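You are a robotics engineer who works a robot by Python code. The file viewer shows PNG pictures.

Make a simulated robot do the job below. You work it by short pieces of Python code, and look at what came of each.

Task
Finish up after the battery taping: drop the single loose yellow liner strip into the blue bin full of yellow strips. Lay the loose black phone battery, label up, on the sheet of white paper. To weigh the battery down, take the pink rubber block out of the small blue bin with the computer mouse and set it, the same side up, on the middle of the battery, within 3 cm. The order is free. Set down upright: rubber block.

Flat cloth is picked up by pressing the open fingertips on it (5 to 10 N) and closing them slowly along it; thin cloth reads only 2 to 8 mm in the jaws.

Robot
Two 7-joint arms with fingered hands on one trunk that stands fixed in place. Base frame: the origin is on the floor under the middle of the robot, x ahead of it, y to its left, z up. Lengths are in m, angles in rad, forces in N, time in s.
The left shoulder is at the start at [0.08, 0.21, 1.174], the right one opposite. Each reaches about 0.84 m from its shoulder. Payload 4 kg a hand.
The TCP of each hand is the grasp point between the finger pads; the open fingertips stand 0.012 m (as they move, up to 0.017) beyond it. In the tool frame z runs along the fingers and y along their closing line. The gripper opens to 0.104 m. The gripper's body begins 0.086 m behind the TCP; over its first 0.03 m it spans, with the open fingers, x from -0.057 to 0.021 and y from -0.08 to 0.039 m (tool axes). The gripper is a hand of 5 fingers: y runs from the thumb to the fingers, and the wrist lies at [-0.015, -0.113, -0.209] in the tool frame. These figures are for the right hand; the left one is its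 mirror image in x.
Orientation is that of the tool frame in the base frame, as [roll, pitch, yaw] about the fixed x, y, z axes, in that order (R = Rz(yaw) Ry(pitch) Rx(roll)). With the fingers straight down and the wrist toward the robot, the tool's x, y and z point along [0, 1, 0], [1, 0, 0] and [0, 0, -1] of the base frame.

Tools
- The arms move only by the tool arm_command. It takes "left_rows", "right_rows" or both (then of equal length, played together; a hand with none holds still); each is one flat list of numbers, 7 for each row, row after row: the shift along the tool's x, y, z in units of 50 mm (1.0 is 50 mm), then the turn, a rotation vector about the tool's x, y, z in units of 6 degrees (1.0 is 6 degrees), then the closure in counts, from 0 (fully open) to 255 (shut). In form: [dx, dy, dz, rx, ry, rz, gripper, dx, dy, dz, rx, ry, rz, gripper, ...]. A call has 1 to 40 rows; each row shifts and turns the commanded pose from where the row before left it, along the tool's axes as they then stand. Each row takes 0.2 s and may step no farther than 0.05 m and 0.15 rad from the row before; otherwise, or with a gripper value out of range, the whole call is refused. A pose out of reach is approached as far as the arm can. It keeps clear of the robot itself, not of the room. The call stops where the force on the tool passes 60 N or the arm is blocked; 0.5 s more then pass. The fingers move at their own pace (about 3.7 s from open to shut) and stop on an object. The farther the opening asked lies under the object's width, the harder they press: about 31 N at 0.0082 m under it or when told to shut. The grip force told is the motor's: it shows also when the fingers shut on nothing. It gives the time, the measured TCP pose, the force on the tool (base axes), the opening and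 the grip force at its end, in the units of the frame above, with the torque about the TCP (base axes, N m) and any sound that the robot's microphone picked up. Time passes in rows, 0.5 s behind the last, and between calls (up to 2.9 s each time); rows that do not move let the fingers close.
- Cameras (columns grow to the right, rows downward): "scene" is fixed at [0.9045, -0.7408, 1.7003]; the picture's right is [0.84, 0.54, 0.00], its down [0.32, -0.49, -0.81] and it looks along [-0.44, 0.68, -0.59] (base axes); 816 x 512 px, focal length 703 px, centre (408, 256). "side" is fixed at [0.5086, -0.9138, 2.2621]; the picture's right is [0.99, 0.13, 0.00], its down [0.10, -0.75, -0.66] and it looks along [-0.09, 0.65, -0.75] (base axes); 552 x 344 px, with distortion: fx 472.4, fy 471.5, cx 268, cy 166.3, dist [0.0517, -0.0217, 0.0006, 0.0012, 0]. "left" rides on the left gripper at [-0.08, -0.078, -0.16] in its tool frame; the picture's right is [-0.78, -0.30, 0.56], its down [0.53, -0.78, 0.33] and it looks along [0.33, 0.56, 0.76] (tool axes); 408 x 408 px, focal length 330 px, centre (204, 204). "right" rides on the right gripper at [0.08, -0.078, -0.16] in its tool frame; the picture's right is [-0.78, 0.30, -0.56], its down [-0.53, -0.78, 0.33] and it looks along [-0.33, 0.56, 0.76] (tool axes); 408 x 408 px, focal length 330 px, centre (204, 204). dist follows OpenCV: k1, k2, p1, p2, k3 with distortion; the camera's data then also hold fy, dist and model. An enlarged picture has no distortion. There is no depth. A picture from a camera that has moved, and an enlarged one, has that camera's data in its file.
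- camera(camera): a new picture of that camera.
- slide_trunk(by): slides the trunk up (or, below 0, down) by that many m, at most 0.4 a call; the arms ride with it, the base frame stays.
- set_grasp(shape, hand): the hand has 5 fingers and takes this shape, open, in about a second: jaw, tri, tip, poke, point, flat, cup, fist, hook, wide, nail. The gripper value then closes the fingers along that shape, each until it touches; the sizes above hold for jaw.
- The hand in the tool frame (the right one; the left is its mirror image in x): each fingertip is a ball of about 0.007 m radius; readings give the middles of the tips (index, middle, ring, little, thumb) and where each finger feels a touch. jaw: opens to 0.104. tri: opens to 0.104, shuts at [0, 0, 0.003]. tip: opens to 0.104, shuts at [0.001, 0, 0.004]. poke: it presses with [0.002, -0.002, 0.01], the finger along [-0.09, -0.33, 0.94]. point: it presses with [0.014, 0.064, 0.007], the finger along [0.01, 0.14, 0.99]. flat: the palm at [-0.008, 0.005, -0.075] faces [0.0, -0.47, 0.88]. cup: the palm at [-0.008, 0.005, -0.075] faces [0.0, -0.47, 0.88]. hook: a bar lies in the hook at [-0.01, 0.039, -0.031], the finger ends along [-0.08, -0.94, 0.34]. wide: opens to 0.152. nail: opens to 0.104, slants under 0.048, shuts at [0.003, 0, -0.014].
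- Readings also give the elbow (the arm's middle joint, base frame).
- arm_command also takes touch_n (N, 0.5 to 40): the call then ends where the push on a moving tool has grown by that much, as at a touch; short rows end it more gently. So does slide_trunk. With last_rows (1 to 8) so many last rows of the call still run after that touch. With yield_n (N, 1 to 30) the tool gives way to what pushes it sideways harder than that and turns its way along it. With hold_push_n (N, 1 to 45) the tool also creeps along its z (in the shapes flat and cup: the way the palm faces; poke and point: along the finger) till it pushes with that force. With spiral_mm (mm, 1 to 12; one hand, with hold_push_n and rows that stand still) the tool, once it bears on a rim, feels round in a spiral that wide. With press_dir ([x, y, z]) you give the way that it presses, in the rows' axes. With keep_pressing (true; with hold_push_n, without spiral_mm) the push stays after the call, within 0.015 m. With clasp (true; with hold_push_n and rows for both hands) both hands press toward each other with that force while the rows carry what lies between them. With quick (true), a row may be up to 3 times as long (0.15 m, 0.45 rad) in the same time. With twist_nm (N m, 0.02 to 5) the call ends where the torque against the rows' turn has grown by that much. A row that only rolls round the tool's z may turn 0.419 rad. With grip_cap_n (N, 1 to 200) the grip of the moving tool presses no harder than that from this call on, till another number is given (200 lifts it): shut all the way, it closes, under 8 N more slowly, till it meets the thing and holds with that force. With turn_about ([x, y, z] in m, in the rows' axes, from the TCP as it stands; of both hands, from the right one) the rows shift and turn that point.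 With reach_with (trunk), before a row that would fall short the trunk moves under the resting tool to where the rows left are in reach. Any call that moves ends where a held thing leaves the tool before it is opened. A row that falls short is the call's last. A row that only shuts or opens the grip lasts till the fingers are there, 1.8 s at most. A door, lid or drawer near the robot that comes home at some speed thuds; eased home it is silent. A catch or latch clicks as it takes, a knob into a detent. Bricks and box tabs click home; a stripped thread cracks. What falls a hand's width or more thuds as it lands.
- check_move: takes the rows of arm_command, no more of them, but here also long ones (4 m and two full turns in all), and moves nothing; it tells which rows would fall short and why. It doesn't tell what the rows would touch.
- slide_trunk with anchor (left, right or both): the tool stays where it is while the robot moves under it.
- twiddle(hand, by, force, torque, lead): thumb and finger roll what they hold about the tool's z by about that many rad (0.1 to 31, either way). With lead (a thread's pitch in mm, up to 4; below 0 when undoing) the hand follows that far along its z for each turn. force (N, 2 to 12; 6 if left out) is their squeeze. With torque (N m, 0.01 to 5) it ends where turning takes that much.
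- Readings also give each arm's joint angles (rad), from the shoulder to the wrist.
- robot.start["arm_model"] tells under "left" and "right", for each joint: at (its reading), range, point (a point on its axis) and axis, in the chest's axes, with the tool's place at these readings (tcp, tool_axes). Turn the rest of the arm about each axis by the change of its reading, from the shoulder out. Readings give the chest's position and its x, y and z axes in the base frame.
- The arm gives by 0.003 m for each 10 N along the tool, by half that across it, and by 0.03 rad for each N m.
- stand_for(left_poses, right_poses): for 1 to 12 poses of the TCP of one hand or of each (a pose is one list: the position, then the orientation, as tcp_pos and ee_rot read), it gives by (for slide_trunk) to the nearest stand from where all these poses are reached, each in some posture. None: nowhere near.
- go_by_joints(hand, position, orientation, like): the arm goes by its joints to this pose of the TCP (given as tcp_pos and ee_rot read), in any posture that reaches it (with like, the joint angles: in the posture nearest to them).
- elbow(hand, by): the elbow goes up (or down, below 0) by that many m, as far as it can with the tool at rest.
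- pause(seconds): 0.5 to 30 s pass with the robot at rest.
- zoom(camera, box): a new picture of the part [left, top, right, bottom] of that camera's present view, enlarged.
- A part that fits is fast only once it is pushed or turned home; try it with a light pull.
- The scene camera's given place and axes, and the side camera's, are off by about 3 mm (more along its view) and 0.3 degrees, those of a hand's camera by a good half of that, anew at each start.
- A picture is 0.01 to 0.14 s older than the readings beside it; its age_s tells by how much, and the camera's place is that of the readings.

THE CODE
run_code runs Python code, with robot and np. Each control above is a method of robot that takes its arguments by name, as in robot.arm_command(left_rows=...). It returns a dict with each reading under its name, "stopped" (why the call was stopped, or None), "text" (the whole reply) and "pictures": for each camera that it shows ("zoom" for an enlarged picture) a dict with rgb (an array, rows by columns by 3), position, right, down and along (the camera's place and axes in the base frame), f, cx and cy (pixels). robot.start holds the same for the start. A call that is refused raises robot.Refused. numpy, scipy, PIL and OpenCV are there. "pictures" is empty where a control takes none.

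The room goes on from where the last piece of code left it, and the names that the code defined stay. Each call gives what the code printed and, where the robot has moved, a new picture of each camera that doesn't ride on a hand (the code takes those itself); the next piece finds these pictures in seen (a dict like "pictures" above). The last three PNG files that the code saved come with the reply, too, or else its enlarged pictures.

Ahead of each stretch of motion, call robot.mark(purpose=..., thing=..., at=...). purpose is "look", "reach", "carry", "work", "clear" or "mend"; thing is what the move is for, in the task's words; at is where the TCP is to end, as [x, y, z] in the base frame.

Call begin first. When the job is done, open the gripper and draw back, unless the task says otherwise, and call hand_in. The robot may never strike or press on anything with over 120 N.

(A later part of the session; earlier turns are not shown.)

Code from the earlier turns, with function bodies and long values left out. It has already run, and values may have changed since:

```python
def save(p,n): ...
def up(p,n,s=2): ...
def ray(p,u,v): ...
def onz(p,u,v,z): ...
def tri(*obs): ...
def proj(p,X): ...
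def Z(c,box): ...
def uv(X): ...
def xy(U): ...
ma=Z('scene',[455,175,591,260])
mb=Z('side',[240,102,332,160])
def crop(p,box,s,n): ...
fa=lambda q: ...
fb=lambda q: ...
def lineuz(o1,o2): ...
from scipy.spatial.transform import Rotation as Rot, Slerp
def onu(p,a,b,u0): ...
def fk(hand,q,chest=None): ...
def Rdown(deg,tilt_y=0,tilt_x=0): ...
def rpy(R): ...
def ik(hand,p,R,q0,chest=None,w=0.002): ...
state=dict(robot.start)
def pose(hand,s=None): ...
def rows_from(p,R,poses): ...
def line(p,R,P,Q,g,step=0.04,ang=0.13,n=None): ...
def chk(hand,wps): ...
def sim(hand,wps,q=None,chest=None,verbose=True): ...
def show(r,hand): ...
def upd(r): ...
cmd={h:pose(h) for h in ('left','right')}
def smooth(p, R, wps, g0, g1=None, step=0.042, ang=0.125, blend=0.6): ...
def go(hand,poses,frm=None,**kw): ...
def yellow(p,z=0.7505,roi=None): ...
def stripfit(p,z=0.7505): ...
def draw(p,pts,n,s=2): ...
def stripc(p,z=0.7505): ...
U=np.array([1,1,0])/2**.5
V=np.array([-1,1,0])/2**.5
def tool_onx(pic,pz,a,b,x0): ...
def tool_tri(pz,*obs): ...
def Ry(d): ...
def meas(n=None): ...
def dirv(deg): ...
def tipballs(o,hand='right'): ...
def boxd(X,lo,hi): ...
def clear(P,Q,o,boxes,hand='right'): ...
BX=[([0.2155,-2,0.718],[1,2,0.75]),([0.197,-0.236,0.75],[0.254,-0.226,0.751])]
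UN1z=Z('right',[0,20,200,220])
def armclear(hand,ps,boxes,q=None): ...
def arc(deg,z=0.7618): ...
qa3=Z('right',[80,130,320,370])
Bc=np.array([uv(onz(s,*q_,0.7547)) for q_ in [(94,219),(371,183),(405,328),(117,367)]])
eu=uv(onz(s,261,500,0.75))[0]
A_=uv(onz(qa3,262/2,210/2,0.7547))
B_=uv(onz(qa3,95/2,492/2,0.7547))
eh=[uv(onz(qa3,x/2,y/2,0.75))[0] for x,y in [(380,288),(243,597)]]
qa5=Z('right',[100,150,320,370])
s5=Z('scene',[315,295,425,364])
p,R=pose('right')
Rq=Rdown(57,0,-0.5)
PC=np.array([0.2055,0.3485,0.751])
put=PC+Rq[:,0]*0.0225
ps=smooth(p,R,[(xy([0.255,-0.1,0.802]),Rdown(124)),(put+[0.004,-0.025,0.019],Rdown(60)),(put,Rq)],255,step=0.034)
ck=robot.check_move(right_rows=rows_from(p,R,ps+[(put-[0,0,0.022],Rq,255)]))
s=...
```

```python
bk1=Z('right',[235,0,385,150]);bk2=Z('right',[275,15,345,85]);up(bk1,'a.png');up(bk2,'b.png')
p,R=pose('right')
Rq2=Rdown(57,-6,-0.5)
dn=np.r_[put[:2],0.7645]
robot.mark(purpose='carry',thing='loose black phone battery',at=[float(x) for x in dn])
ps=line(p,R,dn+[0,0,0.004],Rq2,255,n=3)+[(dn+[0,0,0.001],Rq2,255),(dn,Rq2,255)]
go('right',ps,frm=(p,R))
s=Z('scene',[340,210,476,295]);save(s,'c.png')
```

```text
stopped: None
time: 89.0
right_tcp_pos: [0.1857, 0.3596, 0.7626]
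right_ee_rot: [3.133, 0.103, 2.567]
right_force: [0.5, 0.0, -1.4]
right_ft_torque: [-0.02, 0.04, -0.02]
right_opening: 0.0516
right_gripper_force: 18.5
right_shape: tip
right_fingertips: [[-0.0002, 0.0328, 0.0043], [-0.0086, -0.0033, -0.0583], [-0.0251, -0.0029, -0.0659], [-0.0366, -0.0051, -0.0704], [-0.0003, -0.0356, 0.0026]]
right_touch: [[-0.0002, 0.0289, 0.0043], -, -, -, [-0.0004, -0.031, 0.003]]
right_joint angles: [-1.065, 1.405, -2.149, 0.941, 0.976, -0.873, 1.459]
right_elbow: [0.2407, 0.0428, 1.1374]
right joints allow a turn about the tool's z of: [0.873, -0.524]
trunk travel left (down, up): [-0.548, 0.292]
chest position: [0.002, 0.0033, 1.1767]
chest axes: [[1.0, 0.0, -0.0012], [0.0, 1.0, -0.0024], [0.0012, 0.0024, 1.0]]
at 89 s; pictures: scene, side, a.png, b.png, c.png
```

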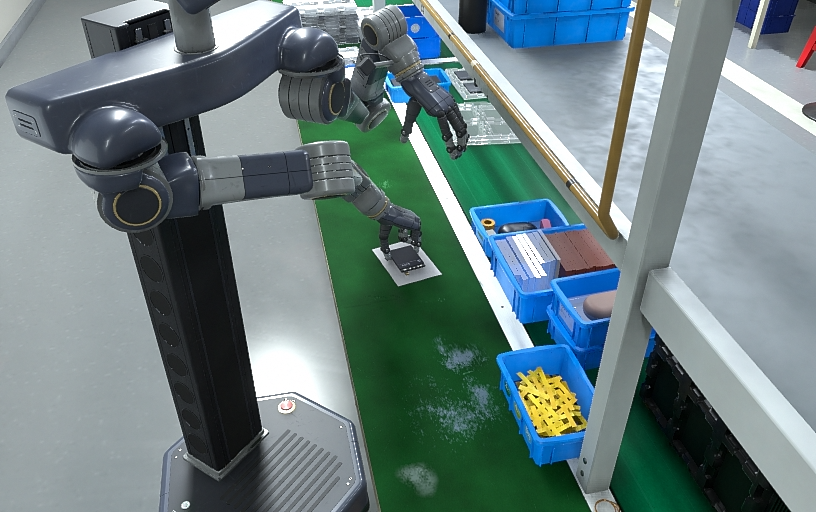

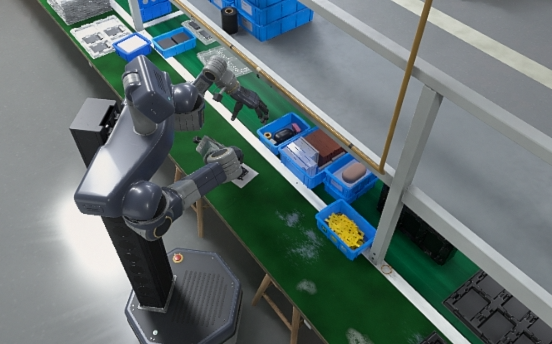

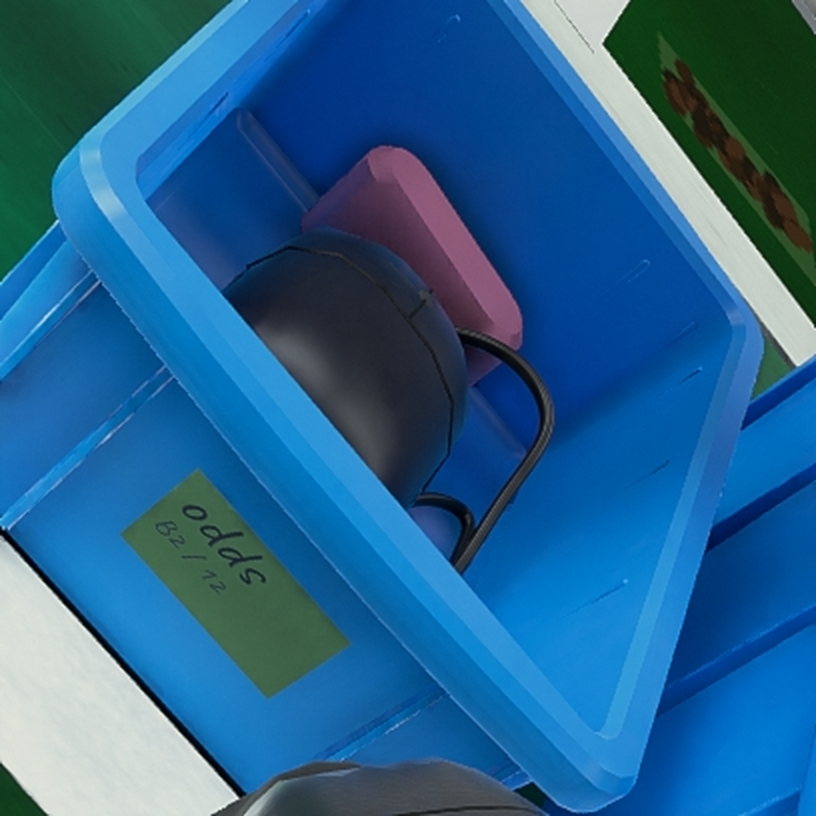

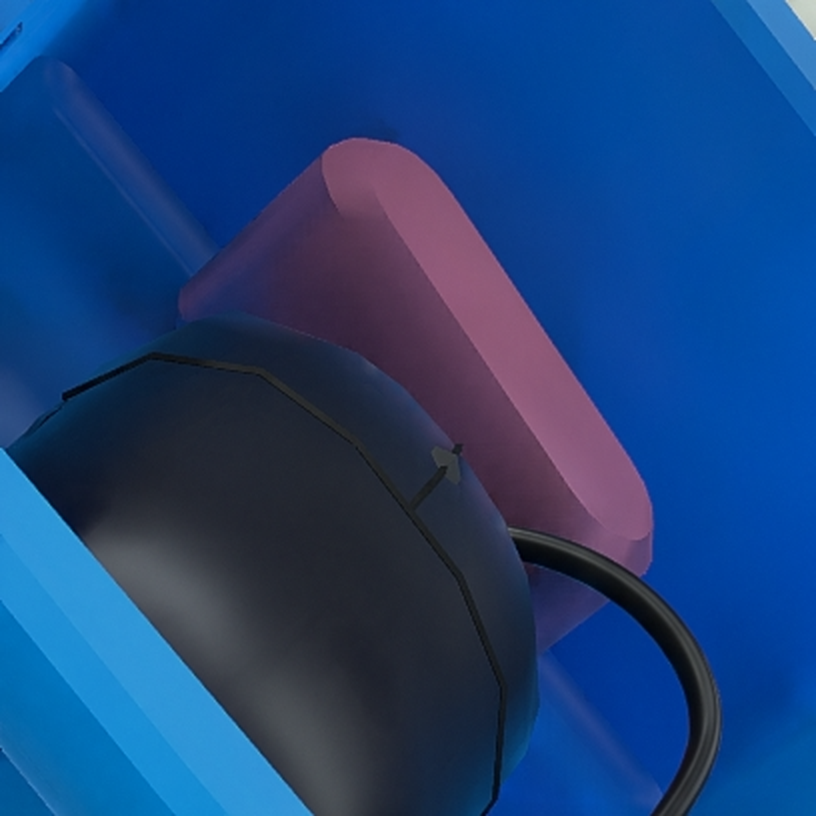

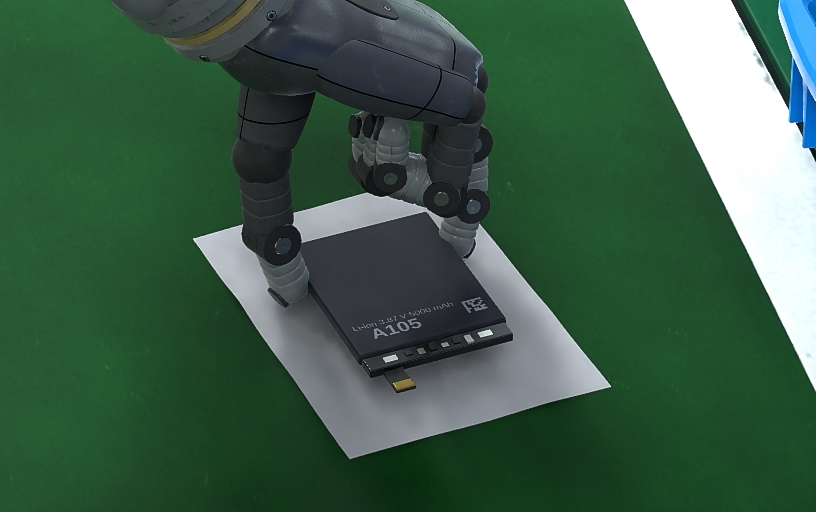

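```python
p,R=pose('right')
robot.mark(purpose='clear',thing='loose black phone battery',at=[0.38,-0.06,0.88])
go('right',[(p,R,80)],frm=(p,R),grip_cap_n=30)
s=Z('scene',[340,210,476,295]);save(s,'c.png')
ma2=Z('scene',[455,175,591,260]);mb2=Z('side',[240,102,332,160])
crop(mb2,(250,80,440,240),6,'b.png');crop(ma2,(400,130,700,350),4,'a.png')
print(np.abs(ma2['rgb'].astype(int)-ma['rgb'])[120:420,60:700].mean())
for n,a,b,c_ in [('wheel',(769,362),(802,481),(447,463))]:
    print(n,[ (uv(X),e) for X,e in (tri((ma,*fa(a)),(mb,*fb(b)),(bk2,c_[0]/2,c_[1]/2)),tri((mb,*fb(b)),(bk2,c_[0]/2,c_[1]/2)))])
for n,b,c_ in [('top right end',(1055,478),(640,538)),('top left end',(915,317),(352,140)),('chamfer R front',(1025,515),(607,575)),('front top edge R',(995,470),(578,500)),('front top edge L',(912,362),(382,203)),('bottom left front',(884,425),(181,305)),('cable',(995,525),(640,590)),('cable2',(975,595),(708,720))]:
    X,e=tri((mb,*fb(b)),(bk2,c_[0]/2,c_[1]/2));print(n,uv(X),e)
for n,b,c_ in [('far right inner corner',(1272,415),(730,322)),('near right inner',(510,852),(603,738)),('near left inner',(105,480),(137,165)),('floor far left',(860,308),(240,112)),('mark far',(958,165),(458,17)),('mark far2',(1200,375),(647,262))]:
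    X,e=tri((mb,*fb(b)),(bk1,c_[0]/2,c_[1]/2));print(n,uv(X),e)
```

```text
stopped: None
time: 90.2
right_tcp_pos: [0.1857, 0.3597, 0.7631]
right_ee_rot: [3.133, 0.103, 2.567]
right_force: [-0.4, -0.1, 0.6]
right_mean force: [-0.11, 0.06, -0.27]
right_ft_torque: [0.0, -0.02, -0.04]
right_opening: 0.0737
right_gripper_force: 0.2
right_shape: tip
right_fingertips: [[0.0001, 0.0421, 0.0039], [-0.0094, -0.0043, -0.0469], [-0.0247, -0.0067, -0.0561], [-0.036, -0.0081, -0.0616], [-0.0003, -0.0441, 0.003]]
right_joint angles: [-1.065, 1.405, -2.149, 0.942, 0.977, -0.873, 1.459]
right_elbow: [0.2407, 0.0428, 1.1374]
right joints allow a turn about the tool's z of: [0.873, -0.524]
trunk travel left (down, up): [-0.548, 0.292]
chest position: [0.0019, 0.0032, 1.1767]
chest axes: [[1.0, 0.0, -0.0011], [0.0, 1.0, -0.0023], [0.0011, 0.0023, 1.0]]
1.0198715277777777
wheel [(array([0.6928, 0.1336, 0.7873]), [0.0019, 0.0011, 0.0009]), (array([0.6941, 0.1339, 0.7875]), [0.0001, 0.0001])]
top right end [0.7354 0.1094 0.7822] [0.0004, 0.0004]
top left end [0.743  0.1601 0.7813] [0.0, 0.0]
chamfer R front [0.7278 0.109  0.7791] [0.0008, 0.0008]
front top edge R [0.7278 0.1179 0.7824] [0.0003, 0.0003]
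front top edge L [0.736  0.1527 0.7811] [0.0014, 0.0014]
bottom left front [0.7358 0.1595 0.7592] [0.0012, 0.0012]
cable [0.7186 0.107  0.7839] [0.0011, 0.0011]
cable2 [0.7033 0.0944 0.7862] [0.002, 0.002]
far right inner corner [0.7583 0.0767 0.8104] [0.0003, 0.0003]
near right inner [0.578  0.0737 0.8112] [0.0001, 0.0001]
near left inner [0.5762 0.1922 0.8131] [0.0007, 0.0007]
floor far left [0.753  0.1877 0.7578] [0.0006, 0.0006]
mark far [0.7594 0.1687 0.8043] [0.0003, 0.0003]
mark far2 [0.76   0.0988 0.8036] [0.0003, 0.0003]
at 90 s; pictures: scene, side, c.png, b.png, a.png
```

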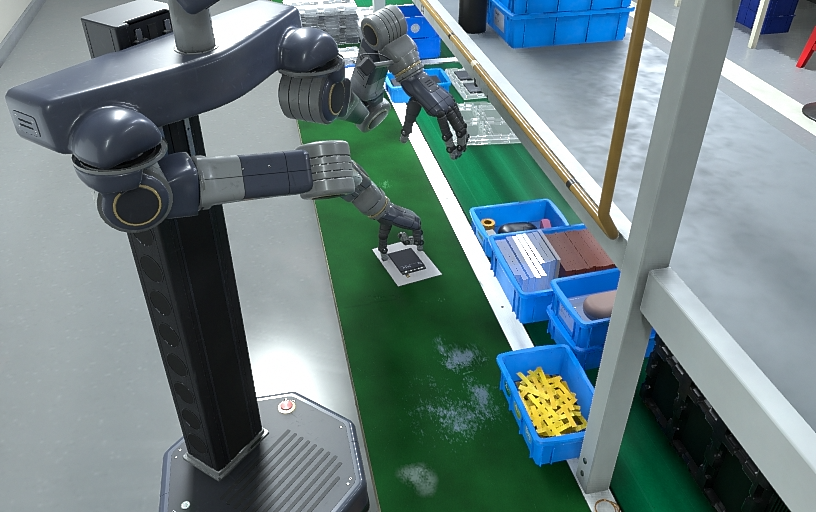

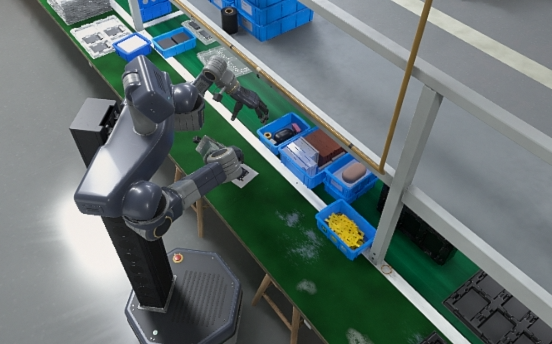

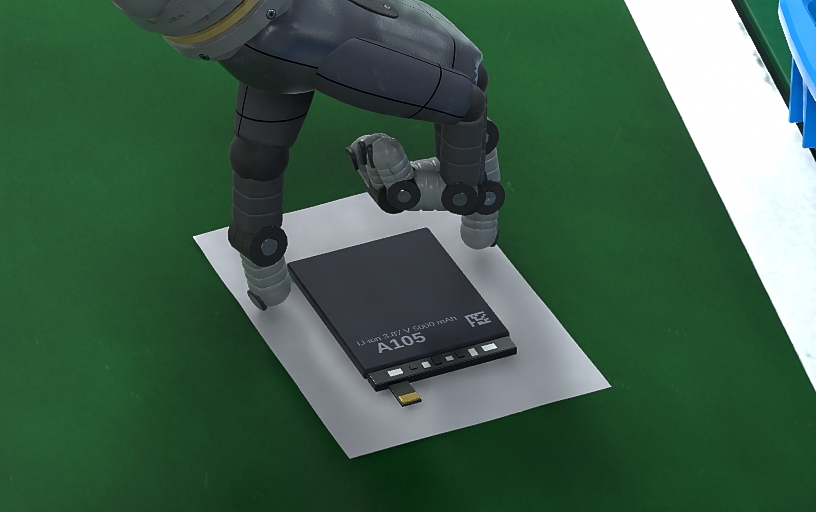

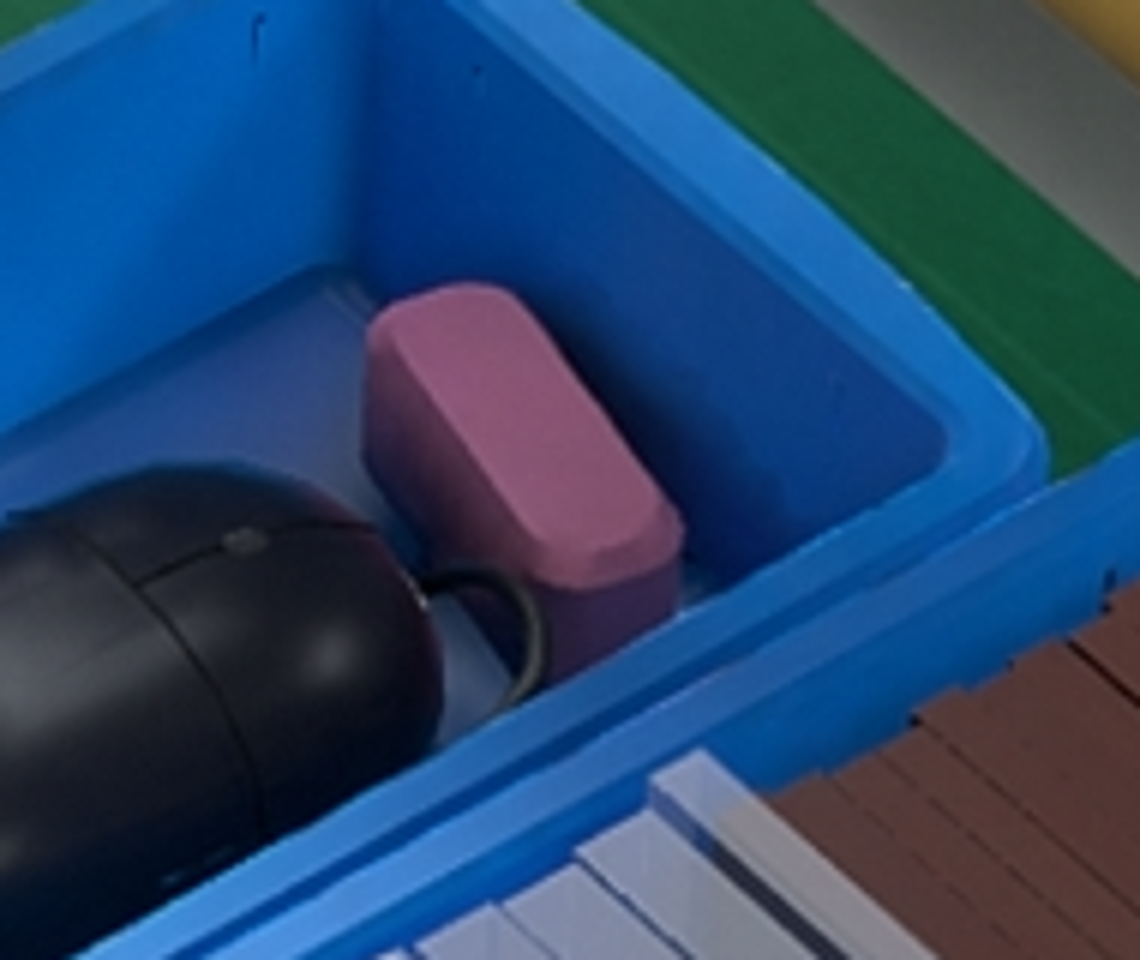

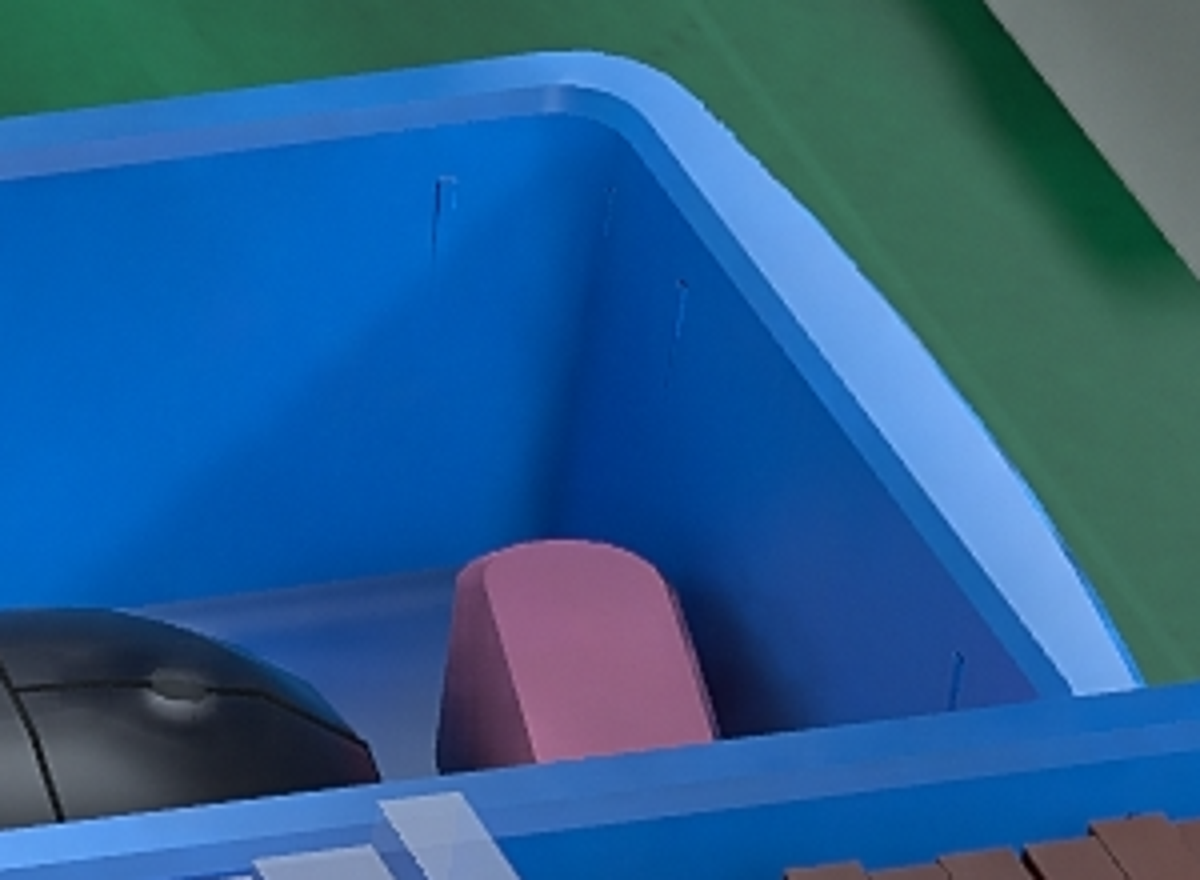

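```python
fb2=lambda q:(250+q[0]/6,80+q[1]/6); fa2=lambda q:(400+q[0]/4,130+q[1]/4)
T=np.array([uv(onz(mb2,*fb2(q_),0.7822)) for q_ in [(388,338),(528,528),(520,298),(660,495),(440,287),(618,545)]]);print(T)
print('axis',np.degrees(np.arctan2(*(T[0]-T[1])[:2])),np.degrees(np.arctan2(*(T[2]-T[3])[:2])),T[:4].mean(0),T[4:].mean(0))
print('scene top',[uv(onz(ma2,*fa2(q_),0.7822)) for q_ in [(487,590),(537,760),(668,590),(712,738),(565,540)]])
X,e=tri((ma,*fa((305,500))),(mb,*fb((575,885))));print('big bin corner',uv(X),e)
print('big rim',[uv(onz(mb,*fb(q_),X[2])) for q_ in [(600,848),(1430,390)]])
print('under shelf',onu(UN1z,375/2,205/2,0.58),onu(UN1z,700/2,275/2,0.585),onu(UN1z,700/2,232/2,0.543),onu(UN1z,25/2,178/2,0.6),uv(onz(UN1z,400/2,414/2,1.15)))
Rk=Rdown(-56.5,28)
BK=xy([0.7405,0.1338,0.771])
gk=BK-Rk@np.array([0,-0.0015,0.0035])
MB={'left wall':([0.565,0.1915,0.75],[0.772,0.205,0.8125]),'right wall':([0.565,0.062,0.75],[0.772,0.076,0.8125]),'far wall':([0.759,0.062,0.75],[0.775,0.205,0.8125]),'near wall':([0.56,0.062,0.75],[0.578,0.205,0.8125]),'mouse':([0.615,0.107,0.75],[0.712,0.163,0.79]),'cable':([0.69,0.097,0.778],[0.716,0.12,0.787]),'big':([0.55,-0.15,0.75],[0.87,0.06,0.845])}
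for o in (0.061,0.05): print(dict(zip(MB,clear(gk,Rk,o,list(MB.values()),'left'))))
for dz in (0.01,0.02,0.035): print(dz,dict(zip(MB,[float(x[0]) for x in clear(gk+[0,0,dz],Rk,0.061,list(MB.values()),'left')])))
pl,Rl=pose('left')
Rm=Slerp([0,1],Rot.from_matrix([Rl,Rk]))(0.8).as_matrix()
hov=gk+[0,0,0.042]-U*0.004
psl=smooth(pl,Rl,[(xy([0.5,0.12,0.88]),Rm),(xy([0.7,0.134,0.855]),Rk),(hov,Rk)],105)
SH=[([0.522,-2,1.132],[1.2,2,1.21]),BX[0],MB['big']]
ac,qe_=armclear('left',psl,SH);print(ac,qe_)
print([float(min(x[0] for x in clear(P,Q,0.061,list(MB.values()),'left'))) for P,Q,g in psl])
on_=xy([0.392,0.103,0.774])
ck=robot.check_move(left_rows=rows_from(pl,Rl,psl+[(gk,Rk,0),(gk+[0,0,0.07],Rk,0),(xy([0.5,0.125,0.85]),Rk,0),(on_+[0,0,0.03],Rk,0),(on_,Rk,0),(on_+[0.02,0.02,0.1],Rk,0)]));print(len(psl),ck['text'])
```

```text
[[0.735  0.1552 0.7822]
 [0.7273 0.1182 0.7822]
 [0.7529 0.1508 0.7822]
 [0.7442 0.1128 0.7822]
 [0.7461 0.1584 0.7822]
 [0.7343 0.1091 0.7822]]
axis 11.704576230840383 12.855337871575413 [0.7398 0.1343 0.7822] [0.7402 0.1338 0.7822]
scene top [array([0.7299, 0.1483, 0.7822]), array([0.7236, 0.1183, 0.7822]), array([0.7476, 0.1444, 0.7822]), array([0.7419, 0.1183, 0.7822]), array([0.7409, 0.1552, 0.7822])]
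big bin corner [0.5657 0.0425 0.8338] [0.0026, 0.0026]
big rim [array([0.5777, 0.0482, 0.8338]), array([0.7688, 0.0472, 0.8338])]
under shelf [0.58   0.1611 1.1407] [ 0.585  -0.0244  1.1427] [ 0.543  -0.0329  1.138 ] [0.6    0.3853 1.1246] [0.8404 0.2548 1.15  ]
{'left wall': (np.float64(0.0008), 'thumb IP'), 'right wall': (np.float64(0.0078), 'index DIP'), 'far wall': (np.float64(0.0026), 'thumb'), 'near wall': (np.float64(0.1017), 'index MCP'), 'mouse': (np.float64(0.0054), 'index PIP'), 'cable': (np.float64(-0.0038), 'index DIP'), 'big': (np.float64(0.0238), 'index DIP')}
{'left wall': (np.float64(0.005), 'thumb IP'), 'right wall': (np.float64(0.0132), 'index DIP'), 'far wall': (np.float64(0.0036), 'thumb'), 'near wall': (np.float64(0.1017), 'index MCP'), 'mouse': (np.float64(0.003), 'index DIP'), 'cable': (np.float64(-0.0036), 'index DIP'), 'big': (np.float64(0.0292), 'index DIP')}
0.01 {'left wall': 0.0008, 'right wall': 0.0078, 'far wall': 0.0026, 'near wall': 0.1038, 'mouse': 0.0069, 'cable': 0.0001, 'big': 0.0238}
0.02 {'left wall': 0.0008, 'right wall': 0.0078, 'far wall': 0.0026, 'near wall': 0.1066, 'mouse': 0.012, 'cable': 0.0079, 'big': 0.0238}
0.035 {'left wall': 0.0042, 'right wall': 0.0094, 'far wall': 0.0026, 'near wall': 0.1122, 'mouse': 0.019, 'cable': 0.0157, 'big': 0.0238}
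[[0.052 0.217 0.268 0.   ]
 [0.048 0.179 0.242 0.   ]
 [0.053 0.149 0.216 0.   ]
 [0.057 0.127 0.191 0.   ]
 [0.061 0.112 0.167 0.   ]
 [0.064 0.103 0.144 0.   ]
 [0.059 0.099 0.123 0.   ]
 [0.051 0.101 0.104 0.   ]
 [0.03  0.113 0.091 0.   ]
 [0.025 0.128 0.088 0.   ]
 [0.03  0.145 0.086 0.   ]
 [0.036 0.143 0.084 0.   ]
 [0.048 0.13  0.077 0.   ]
 [0.069 0.11  0.065 0.   ]
 [0.079 0.099 0.06  0.   ]] [-1.6455 -0.9289  2.2423  0.8968  1.4393 -1.369  -2.0651]
[0.2173, 0.1918, 0.1664, 0.141, 0.1159, 0.0914, 0.069, 0.0471, 0.0283, 0.0269, 0.0267, 0.0276, 0.0268, 0.014, 0.0066]
15 every row is in reach
left fingertips at the last pose, as now bent (base frame): [[0.254, 0.319, 0.868], [0.267, 0.327, 0.875], [0.279, 0.333, 0.887], [0.281, 0.338, 0.911], [0.193, 0.419, 0.872]]
at 90 s; pictures: scene, side
```

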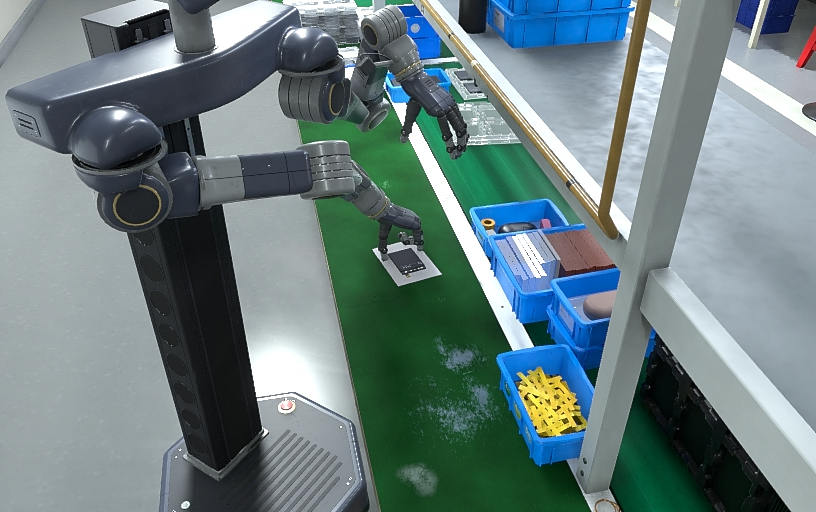

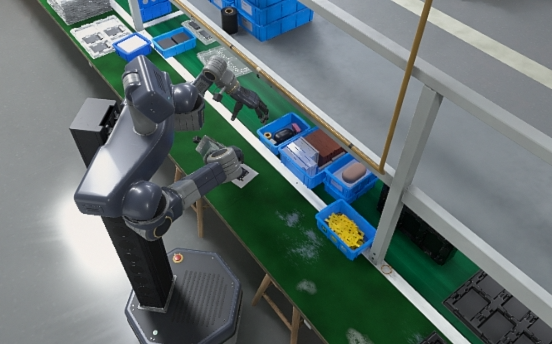

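```python
Rk=Rdown(-53,25)
BK=xy([0.7405,0.1338,0.773])
gk=BK-Rk@np.array([0,-0.002,0.0035])
CAB=[np.array(x) for x in [(0.722,0.118,0.78),(0.7186,0.107,0.784),(0.712,0.099,0.785),(0.7033,0.0944,0.786)]]
for o in (0.061,0.05):
    print(dict(zip(MB,[(float(x[0]),x[1]) for x in clear(gk,Rk,o,list(MB.values()),'left')])))
    print('cable',min((round(float(np.linalg.norm(uv(gk+Rk@b)-c_)-r_),4),n) for b,r_,n in tipballs(o,'left') for c_ in CAB))
pl,Rl=pose('left');pr,Rr=pose('right')
Rm=Slerp([0,1],Rot.from_matrix([Rl,Rdown(-53,30)]))(0.85).as_matrix()
hov=gk+[0,0,0.042]-U*0.003
psl=smooth(pl,Rl,[(xy([0.49,0.12,0.868]),Rm),(xy([0.71,0.134,0.848]),Rdown(-53,28)),(hov,Rk)],105)
ac,qe_=armclear('left',psl,SH);print(ac.min(0),qe_)
print([float(min(x[0] for x in clear(P,Q,max(0.061,0.104-0.0056*k),list(MB.values()),'left'))) for k,(P,Q,g) in enumerate(psl)])
rest=np.array([0.38,-0.06,0.87])
psr=smooth(pr,Rr,[(pr+[0.004,-0.004,0.05],Rr),(rest,Rdown(50))],80)
print(len(psl),len(psr))
ck=robot.check_move(right_rows=rows_from(pr,Rr,psr));print(ck['text'])
L_=[(pl,Rl,0)]*4+psl;R_=psr+[psr[-1]]*(len(L_)-len(psr))
ck2=robot.check_move(left_rows=rows_from(pl,Rl,L_),right_rows=rows_from(pr,Rr,R_));print(ck2['text'])
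ck3=robot.check_move(left_rows=rows_from(pl,Rl,psl+[(gk,Rk,0),(gk+[0,0,0.07],Rk,0),(xy([0.5,0.125,0.85]),Rk,0),(on_+[0,0,0.03],Rk,0),(on_,Rk,0)]));print(ck3['text'])
```

```text
{'left wall': (0.0015, 'thumb IP'), 'right wall': (0.0061, 'index DIP'), 'far wall': (0.0045, 'ring PIP'), 'near wall': (0.1068, 'index MCP'), 'mouse': (0.0094, 'index DIP'), 'cable': (-0.0002, 'index DIP'), 'big': (0.0221, 'index DIP')}
cable (0.0044, 'index DIP')
{'left wall': (0.0057, 'thumb IP'), 'right wall': (0.0116, 'index DIP'), 'far wall': (0.0045, 'ring PIP'), 'near wall': (0.1068, 'index MCP'), 'mouse': (0.0062, 'index DIP'), 'cable': (-0.0008, 'index DIP'), 'big': (0.0276, 'index DIP')}
cable (0.002, 'index DIP')
[0.037 0.09  0.059 0.   ] [-1.6568 -0.9421  2.2355  0.9017  1.4179 -1.3606 -1.9624]
[0.2113, 0.1864, 0.1614, 0.1365, 0.112, 0.0885, 0.068, 0.0477, 0.0232, 0.022, 0.0233, 0.0253, 0.0251, 0.0147, 0.0081]
15 14
every row is in reach
right fingertips at the last pose, as now bent (base frame): [[0.41, -0.028, 0.866], [0.387, -0.07, 0.917], [0.398, -0.082, 0.926], [0.405, -0.091, 0.932], [0.354, -0.095, 0.867]]
every row is in reach
left fingertips at the last pose, as now bent (base frame): [[0.459, 0.565, 0.813], [0.472, 0.574, 0.819], [0.484, 0.581, 0.83], [0.487, 0.587, 0.854], [0.393, 0.661, 0.817]]
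right fingertips at the last pose, as now bent (base frame): [[0.41, -0.028, 0.866], [0.387, -0.07, 0.917], [0.398, -0.082, 0.926], [0.405, -0.091, 0.932], [0.354, -0.095, 0.867]]
every row is in reach
left fingertips at the last pose, as now bent (base frame): [[0.237, 0.301, 0.768], [0.25, 0.31, 0.775], [0.262, 0.317, 0.785], [0.264, 0.323, 0.809], [0.17, 0.398, 0.772]]
at 90 s; pictures: scene, side
```

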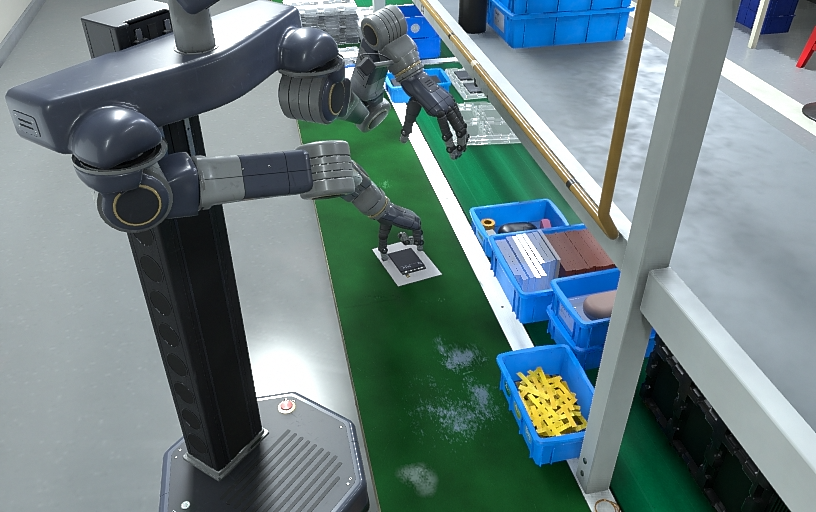

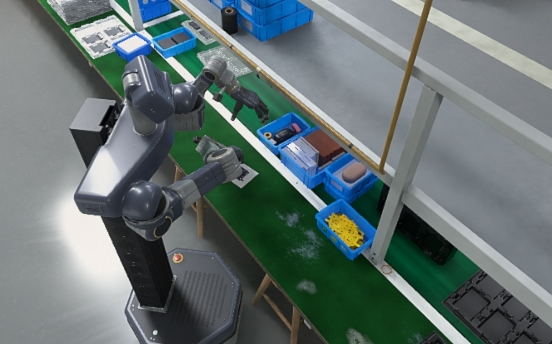

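```python
robot.mark(purpose='reach',thing='pink rubber block',at=[float(x) for x in gk])
upd(robot.set_grasp(shape='tip',hand='left'))
r=upd(robot.arm_command(left_rows=rows_from(*pose('left'),L_),right_rows=rows_from(*pose('right'),R_)));print(r['stopped']);print(r['text'])
cmd['left']=(hov,Rk);cmd['right']=pose('right')
L1=robot.camera(camera='left')['pictures']['left'];up(L1,'a.png')
s=Z('scene',[455,160,591,245]);save(s,'b.png')
dd=Z('side',[240,97,332,155]);up(dd,'c.png')
```

```text
None
time: 97.8
left_tcp_pos: [0.4279, 0.6135, 0.8183]
left_ee_rot: [3.14, -0.437, 0.646]
left_force: [-0.1, -0.5, -0.5]
left_ft_torque: [0.0, 0.0, 0.04]
left_opening: 0.0611
left_gripper_force: 0.0
left_shape: tip
left_fingertips: [[-0.0012, 0.0372, 0.0039], [0.0081, -0.004, -0.048], [0.0252, -0.0066, -0.0538], [0.0364, -0.0083, -0.0611], [0.0004, -0.039, 0.0025]]
left_joint angles: [-1.611, -1.007, 2.077, 0.902, 1.56, -1.3, -1.957]
left_elbow: [0.072, 0.4588, 1.0043]
right_tcp_pos: [0.3835, -0.0614, 0.8716]
right_ee_rot: [-3.14, 0.003, 2.446]
right_force: [0.4, 0.1, 0.3]
right_ft_torque: [0.04, -0.01, 0.01]
right_opening: 0.0737
right_gripper_force: 0.0
right_shape: tip
right_fingertips: [[0.0001, 0.0421, 0.0039], [-0.0094, -0.0043, -0.0469], [-0.0254, -0.0069, -0.0558], [-0.036, -0.0081, -0.0616], [-0.0003, -0.0441, 0.003]]
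right_joint angles: [0.59, 0.236, -0.88, 2.103, 0.499, -1.642, -0.354]
right_elbow: [0.119, -0.2524, 0.8797]
left joints allow a turn about the tool's z of: [0.698, -3.316]
right joints allow a turn about the tool's z of: [1.222, -3.491]
trunk travel left (down, up): [-0.548, 0.292]
chest position: [0.0025, 0.0021, 1.1738]
chest axes: [[1.0, 0.0, -0.0015], [0.0, 1.0, -0.0013], [0.0015, 0.0013, 1.0]]
at 98 s; pictures: scene, side, a.png, b.png, c.png
```

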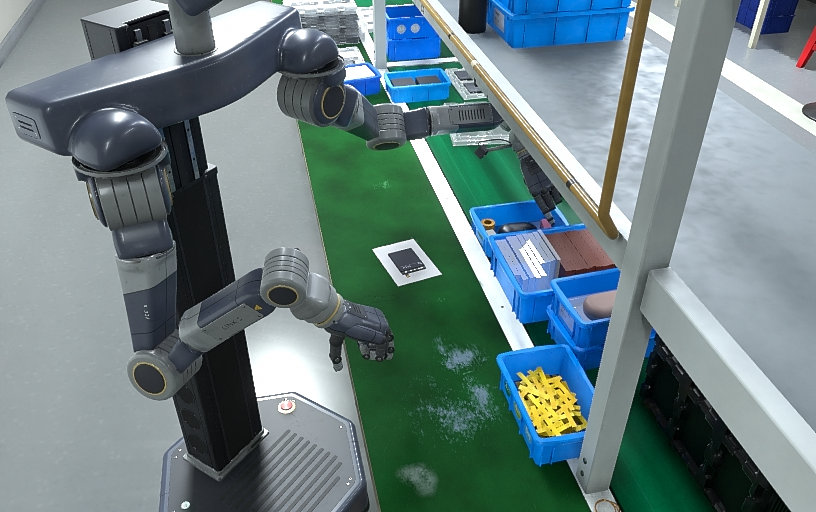

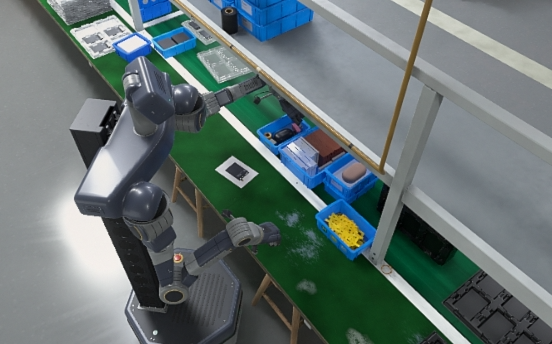

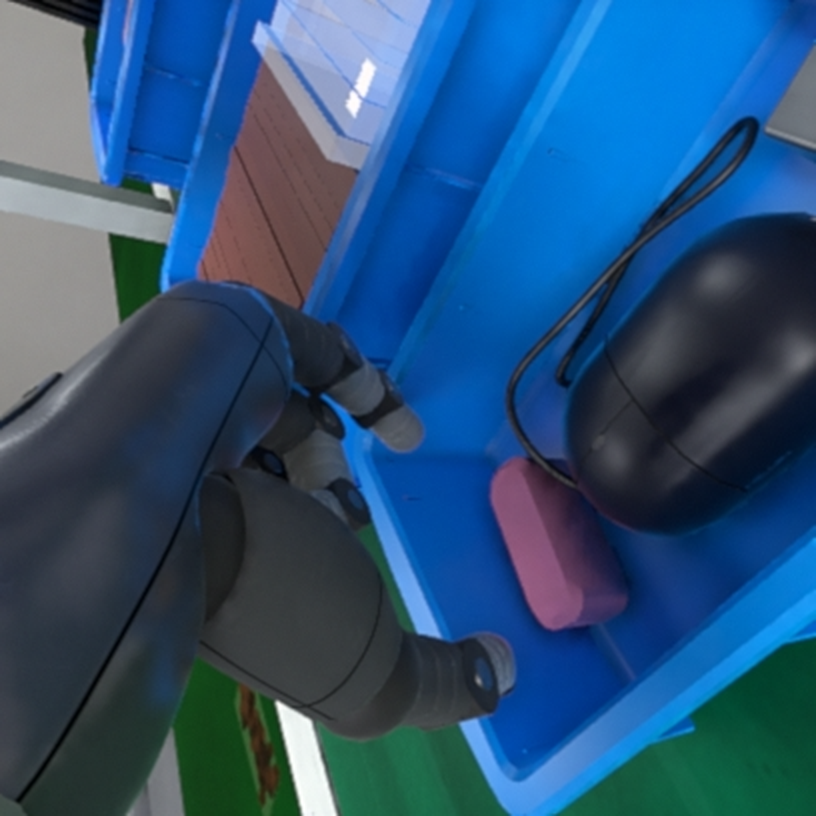

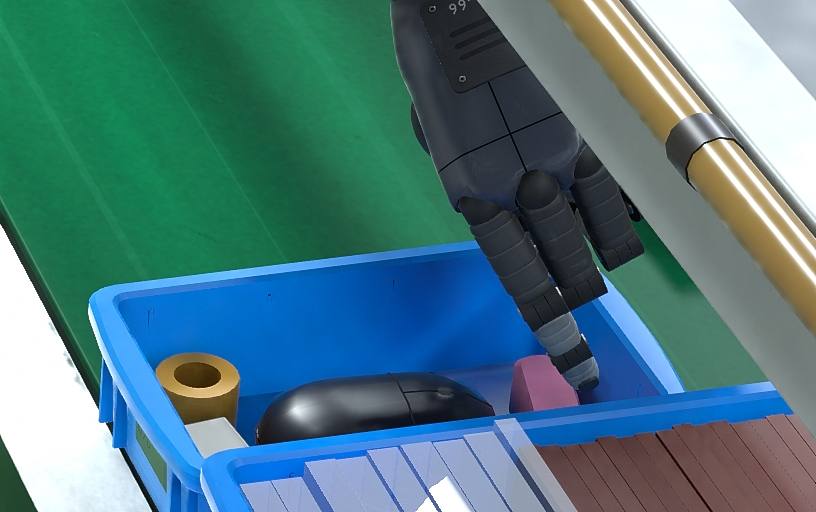

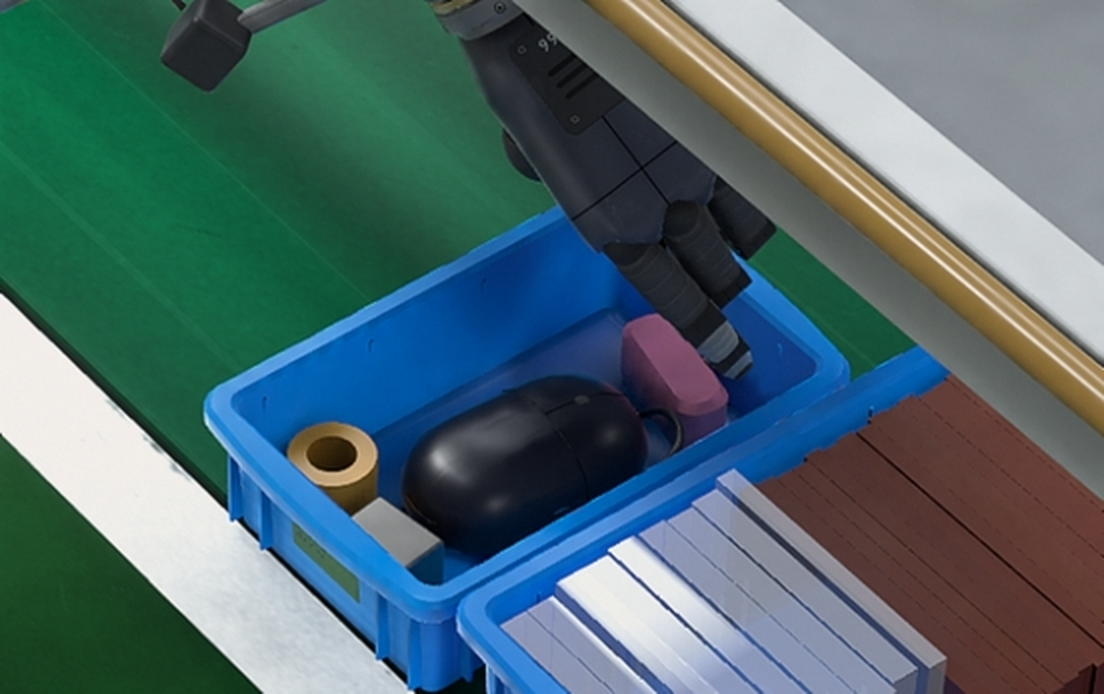

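```python
Lz=Z('left',[170,180,340,350])
p,R=pose('left');ft=np.array(state['left_fingertips'])
it=p+R@ft[0];th=p+R@ft[4];print('tcp',uv(p),'index',uv(it),'thumb',uv(th))
draw(Lz,[(it,0.007),(th,0.0082)]+[(xy(t),0) for t in T]+[(xy(c_),0.0013) for c_ in CAB],'a.png')
print('index by side',uv(onz(dd,733/2,360/2,it[2])),'by scene',uv(onz(s,580,371,it[2])))
print('left wall',[uv(onz(L1,a/2,b/2,0.811)) for a,b in [(540,755),(700,628),(815,535)]])
print('far wall',[uv(onz(L1,a/2,b/2,0.811)) for a,b in [(372,455),(440,610),(505,755)]])
print('right wall',[uv(onz(L1,a/2,b/2,0.811)) for a,b in [(400,378),(500,190)]])
```

```text
tcp [0.7364 0.1312 0.8183] index [0.7317 0.0943 0.8143] thumb [0.7432 0.1697 0.8161]
index by side [0.7338 0.0956 0.8143] by scene [0.7294 0.0953 0.8143]
left wall [array([0.7418, 0.1953, 0.811 ]), array([0.6841, 0.1963, 0.811 ]), array([0.6549, 0.1966, 0.811 ])]
far wall [array([0.7538, 0.0842, 0.811 ]), array([0.7542, 0.1474, 0.811 ]), array([0.754, 0.19 , 0.811])]
right wall [array([0.7234, 0.077 , 0.811 ]), array([0.6533, 0.0756, 0.811 ])]
at 98 s; pictures: a.png
```

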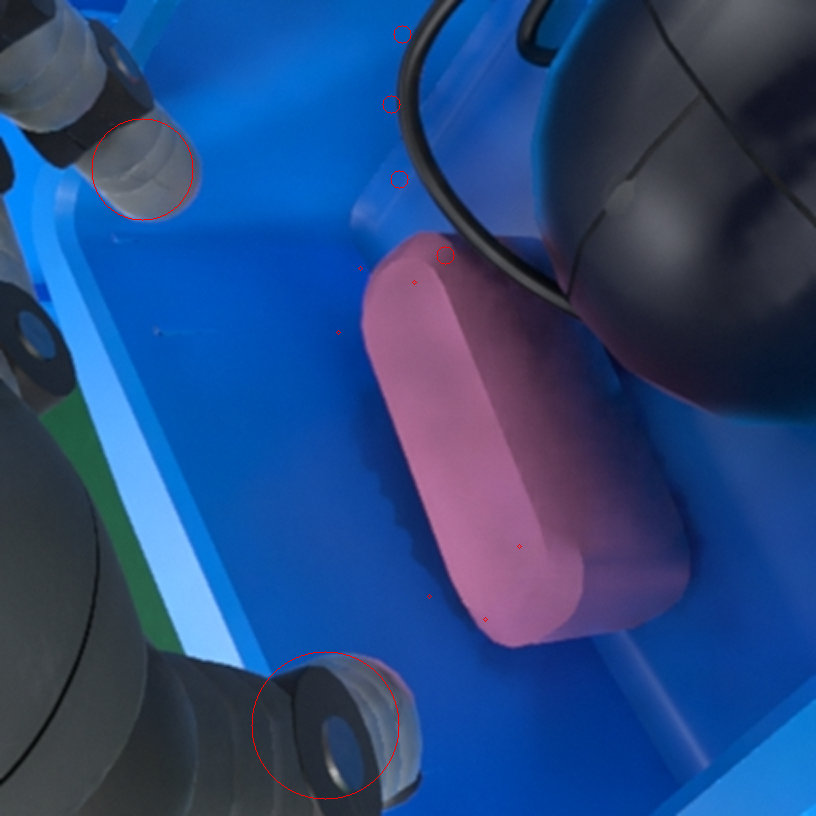

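```python
gk2=gk-U*0.002-V*0.0005+[0,0,-0.0005];print(uv(gk2))
robot.mark(purpose='reach',thing='pink rubber block',at=[float(x) for x in gk2])
go('left',line(p,R,gk2,Rk,105,n=6),frm=(p,R),touch_n=3)
Lz2=Z('left',[130,170,310,350]);up(Lz2,'a.png')
s=Z('scene',[485,185,585,247]);save(s,'b.png')
dd=Z('side',[240,97,332,155]);up(dd,'c.png')
```

```text
[0.7368 0.1315 0.7757]
stopped: None
time: 100.1
left_tcp_pos: [0.4271, 0.6127, 0.7769]
left_ee_rot: [3.141, -0.436, 0.646]
left_force: [-0.4, -0.9, 0.0]
left_ft_torque: [0.01, 0.0, 0.0]
left_opening: 0.0612
left_gripper_force: 0.1
left_shape: tip
left_fingertips: [[-0.0012, 0.0372, 0.0039], [0.0081, -0.004, -0.048], [0.0252, -0.0066, -0.0538], [0.0364, -0.0083, -0.0611], [0.0004, -0.039, 0.0025]]
left_joint angles: [-1.646, -0.962, 2.068, 0.799, 1.567, -1.244, -2.059]
left_elbow: [0.0799, 0.4508, 0.9924]
left joints allow a turn about the tool's z of: [0.524, -3.316]
trunk travel left (down, up): [-0.548, 0.292]
chest position: [0.0026, 0.0021, 1.1738]
chest axes: [[1.0, 0.0, -0.0017], [0.0, 1.0, -0.0014], [0.0017, 0.0014, 1.0]]
at 100 s; pictures: scene, side, a.png, b.png, c.png
```

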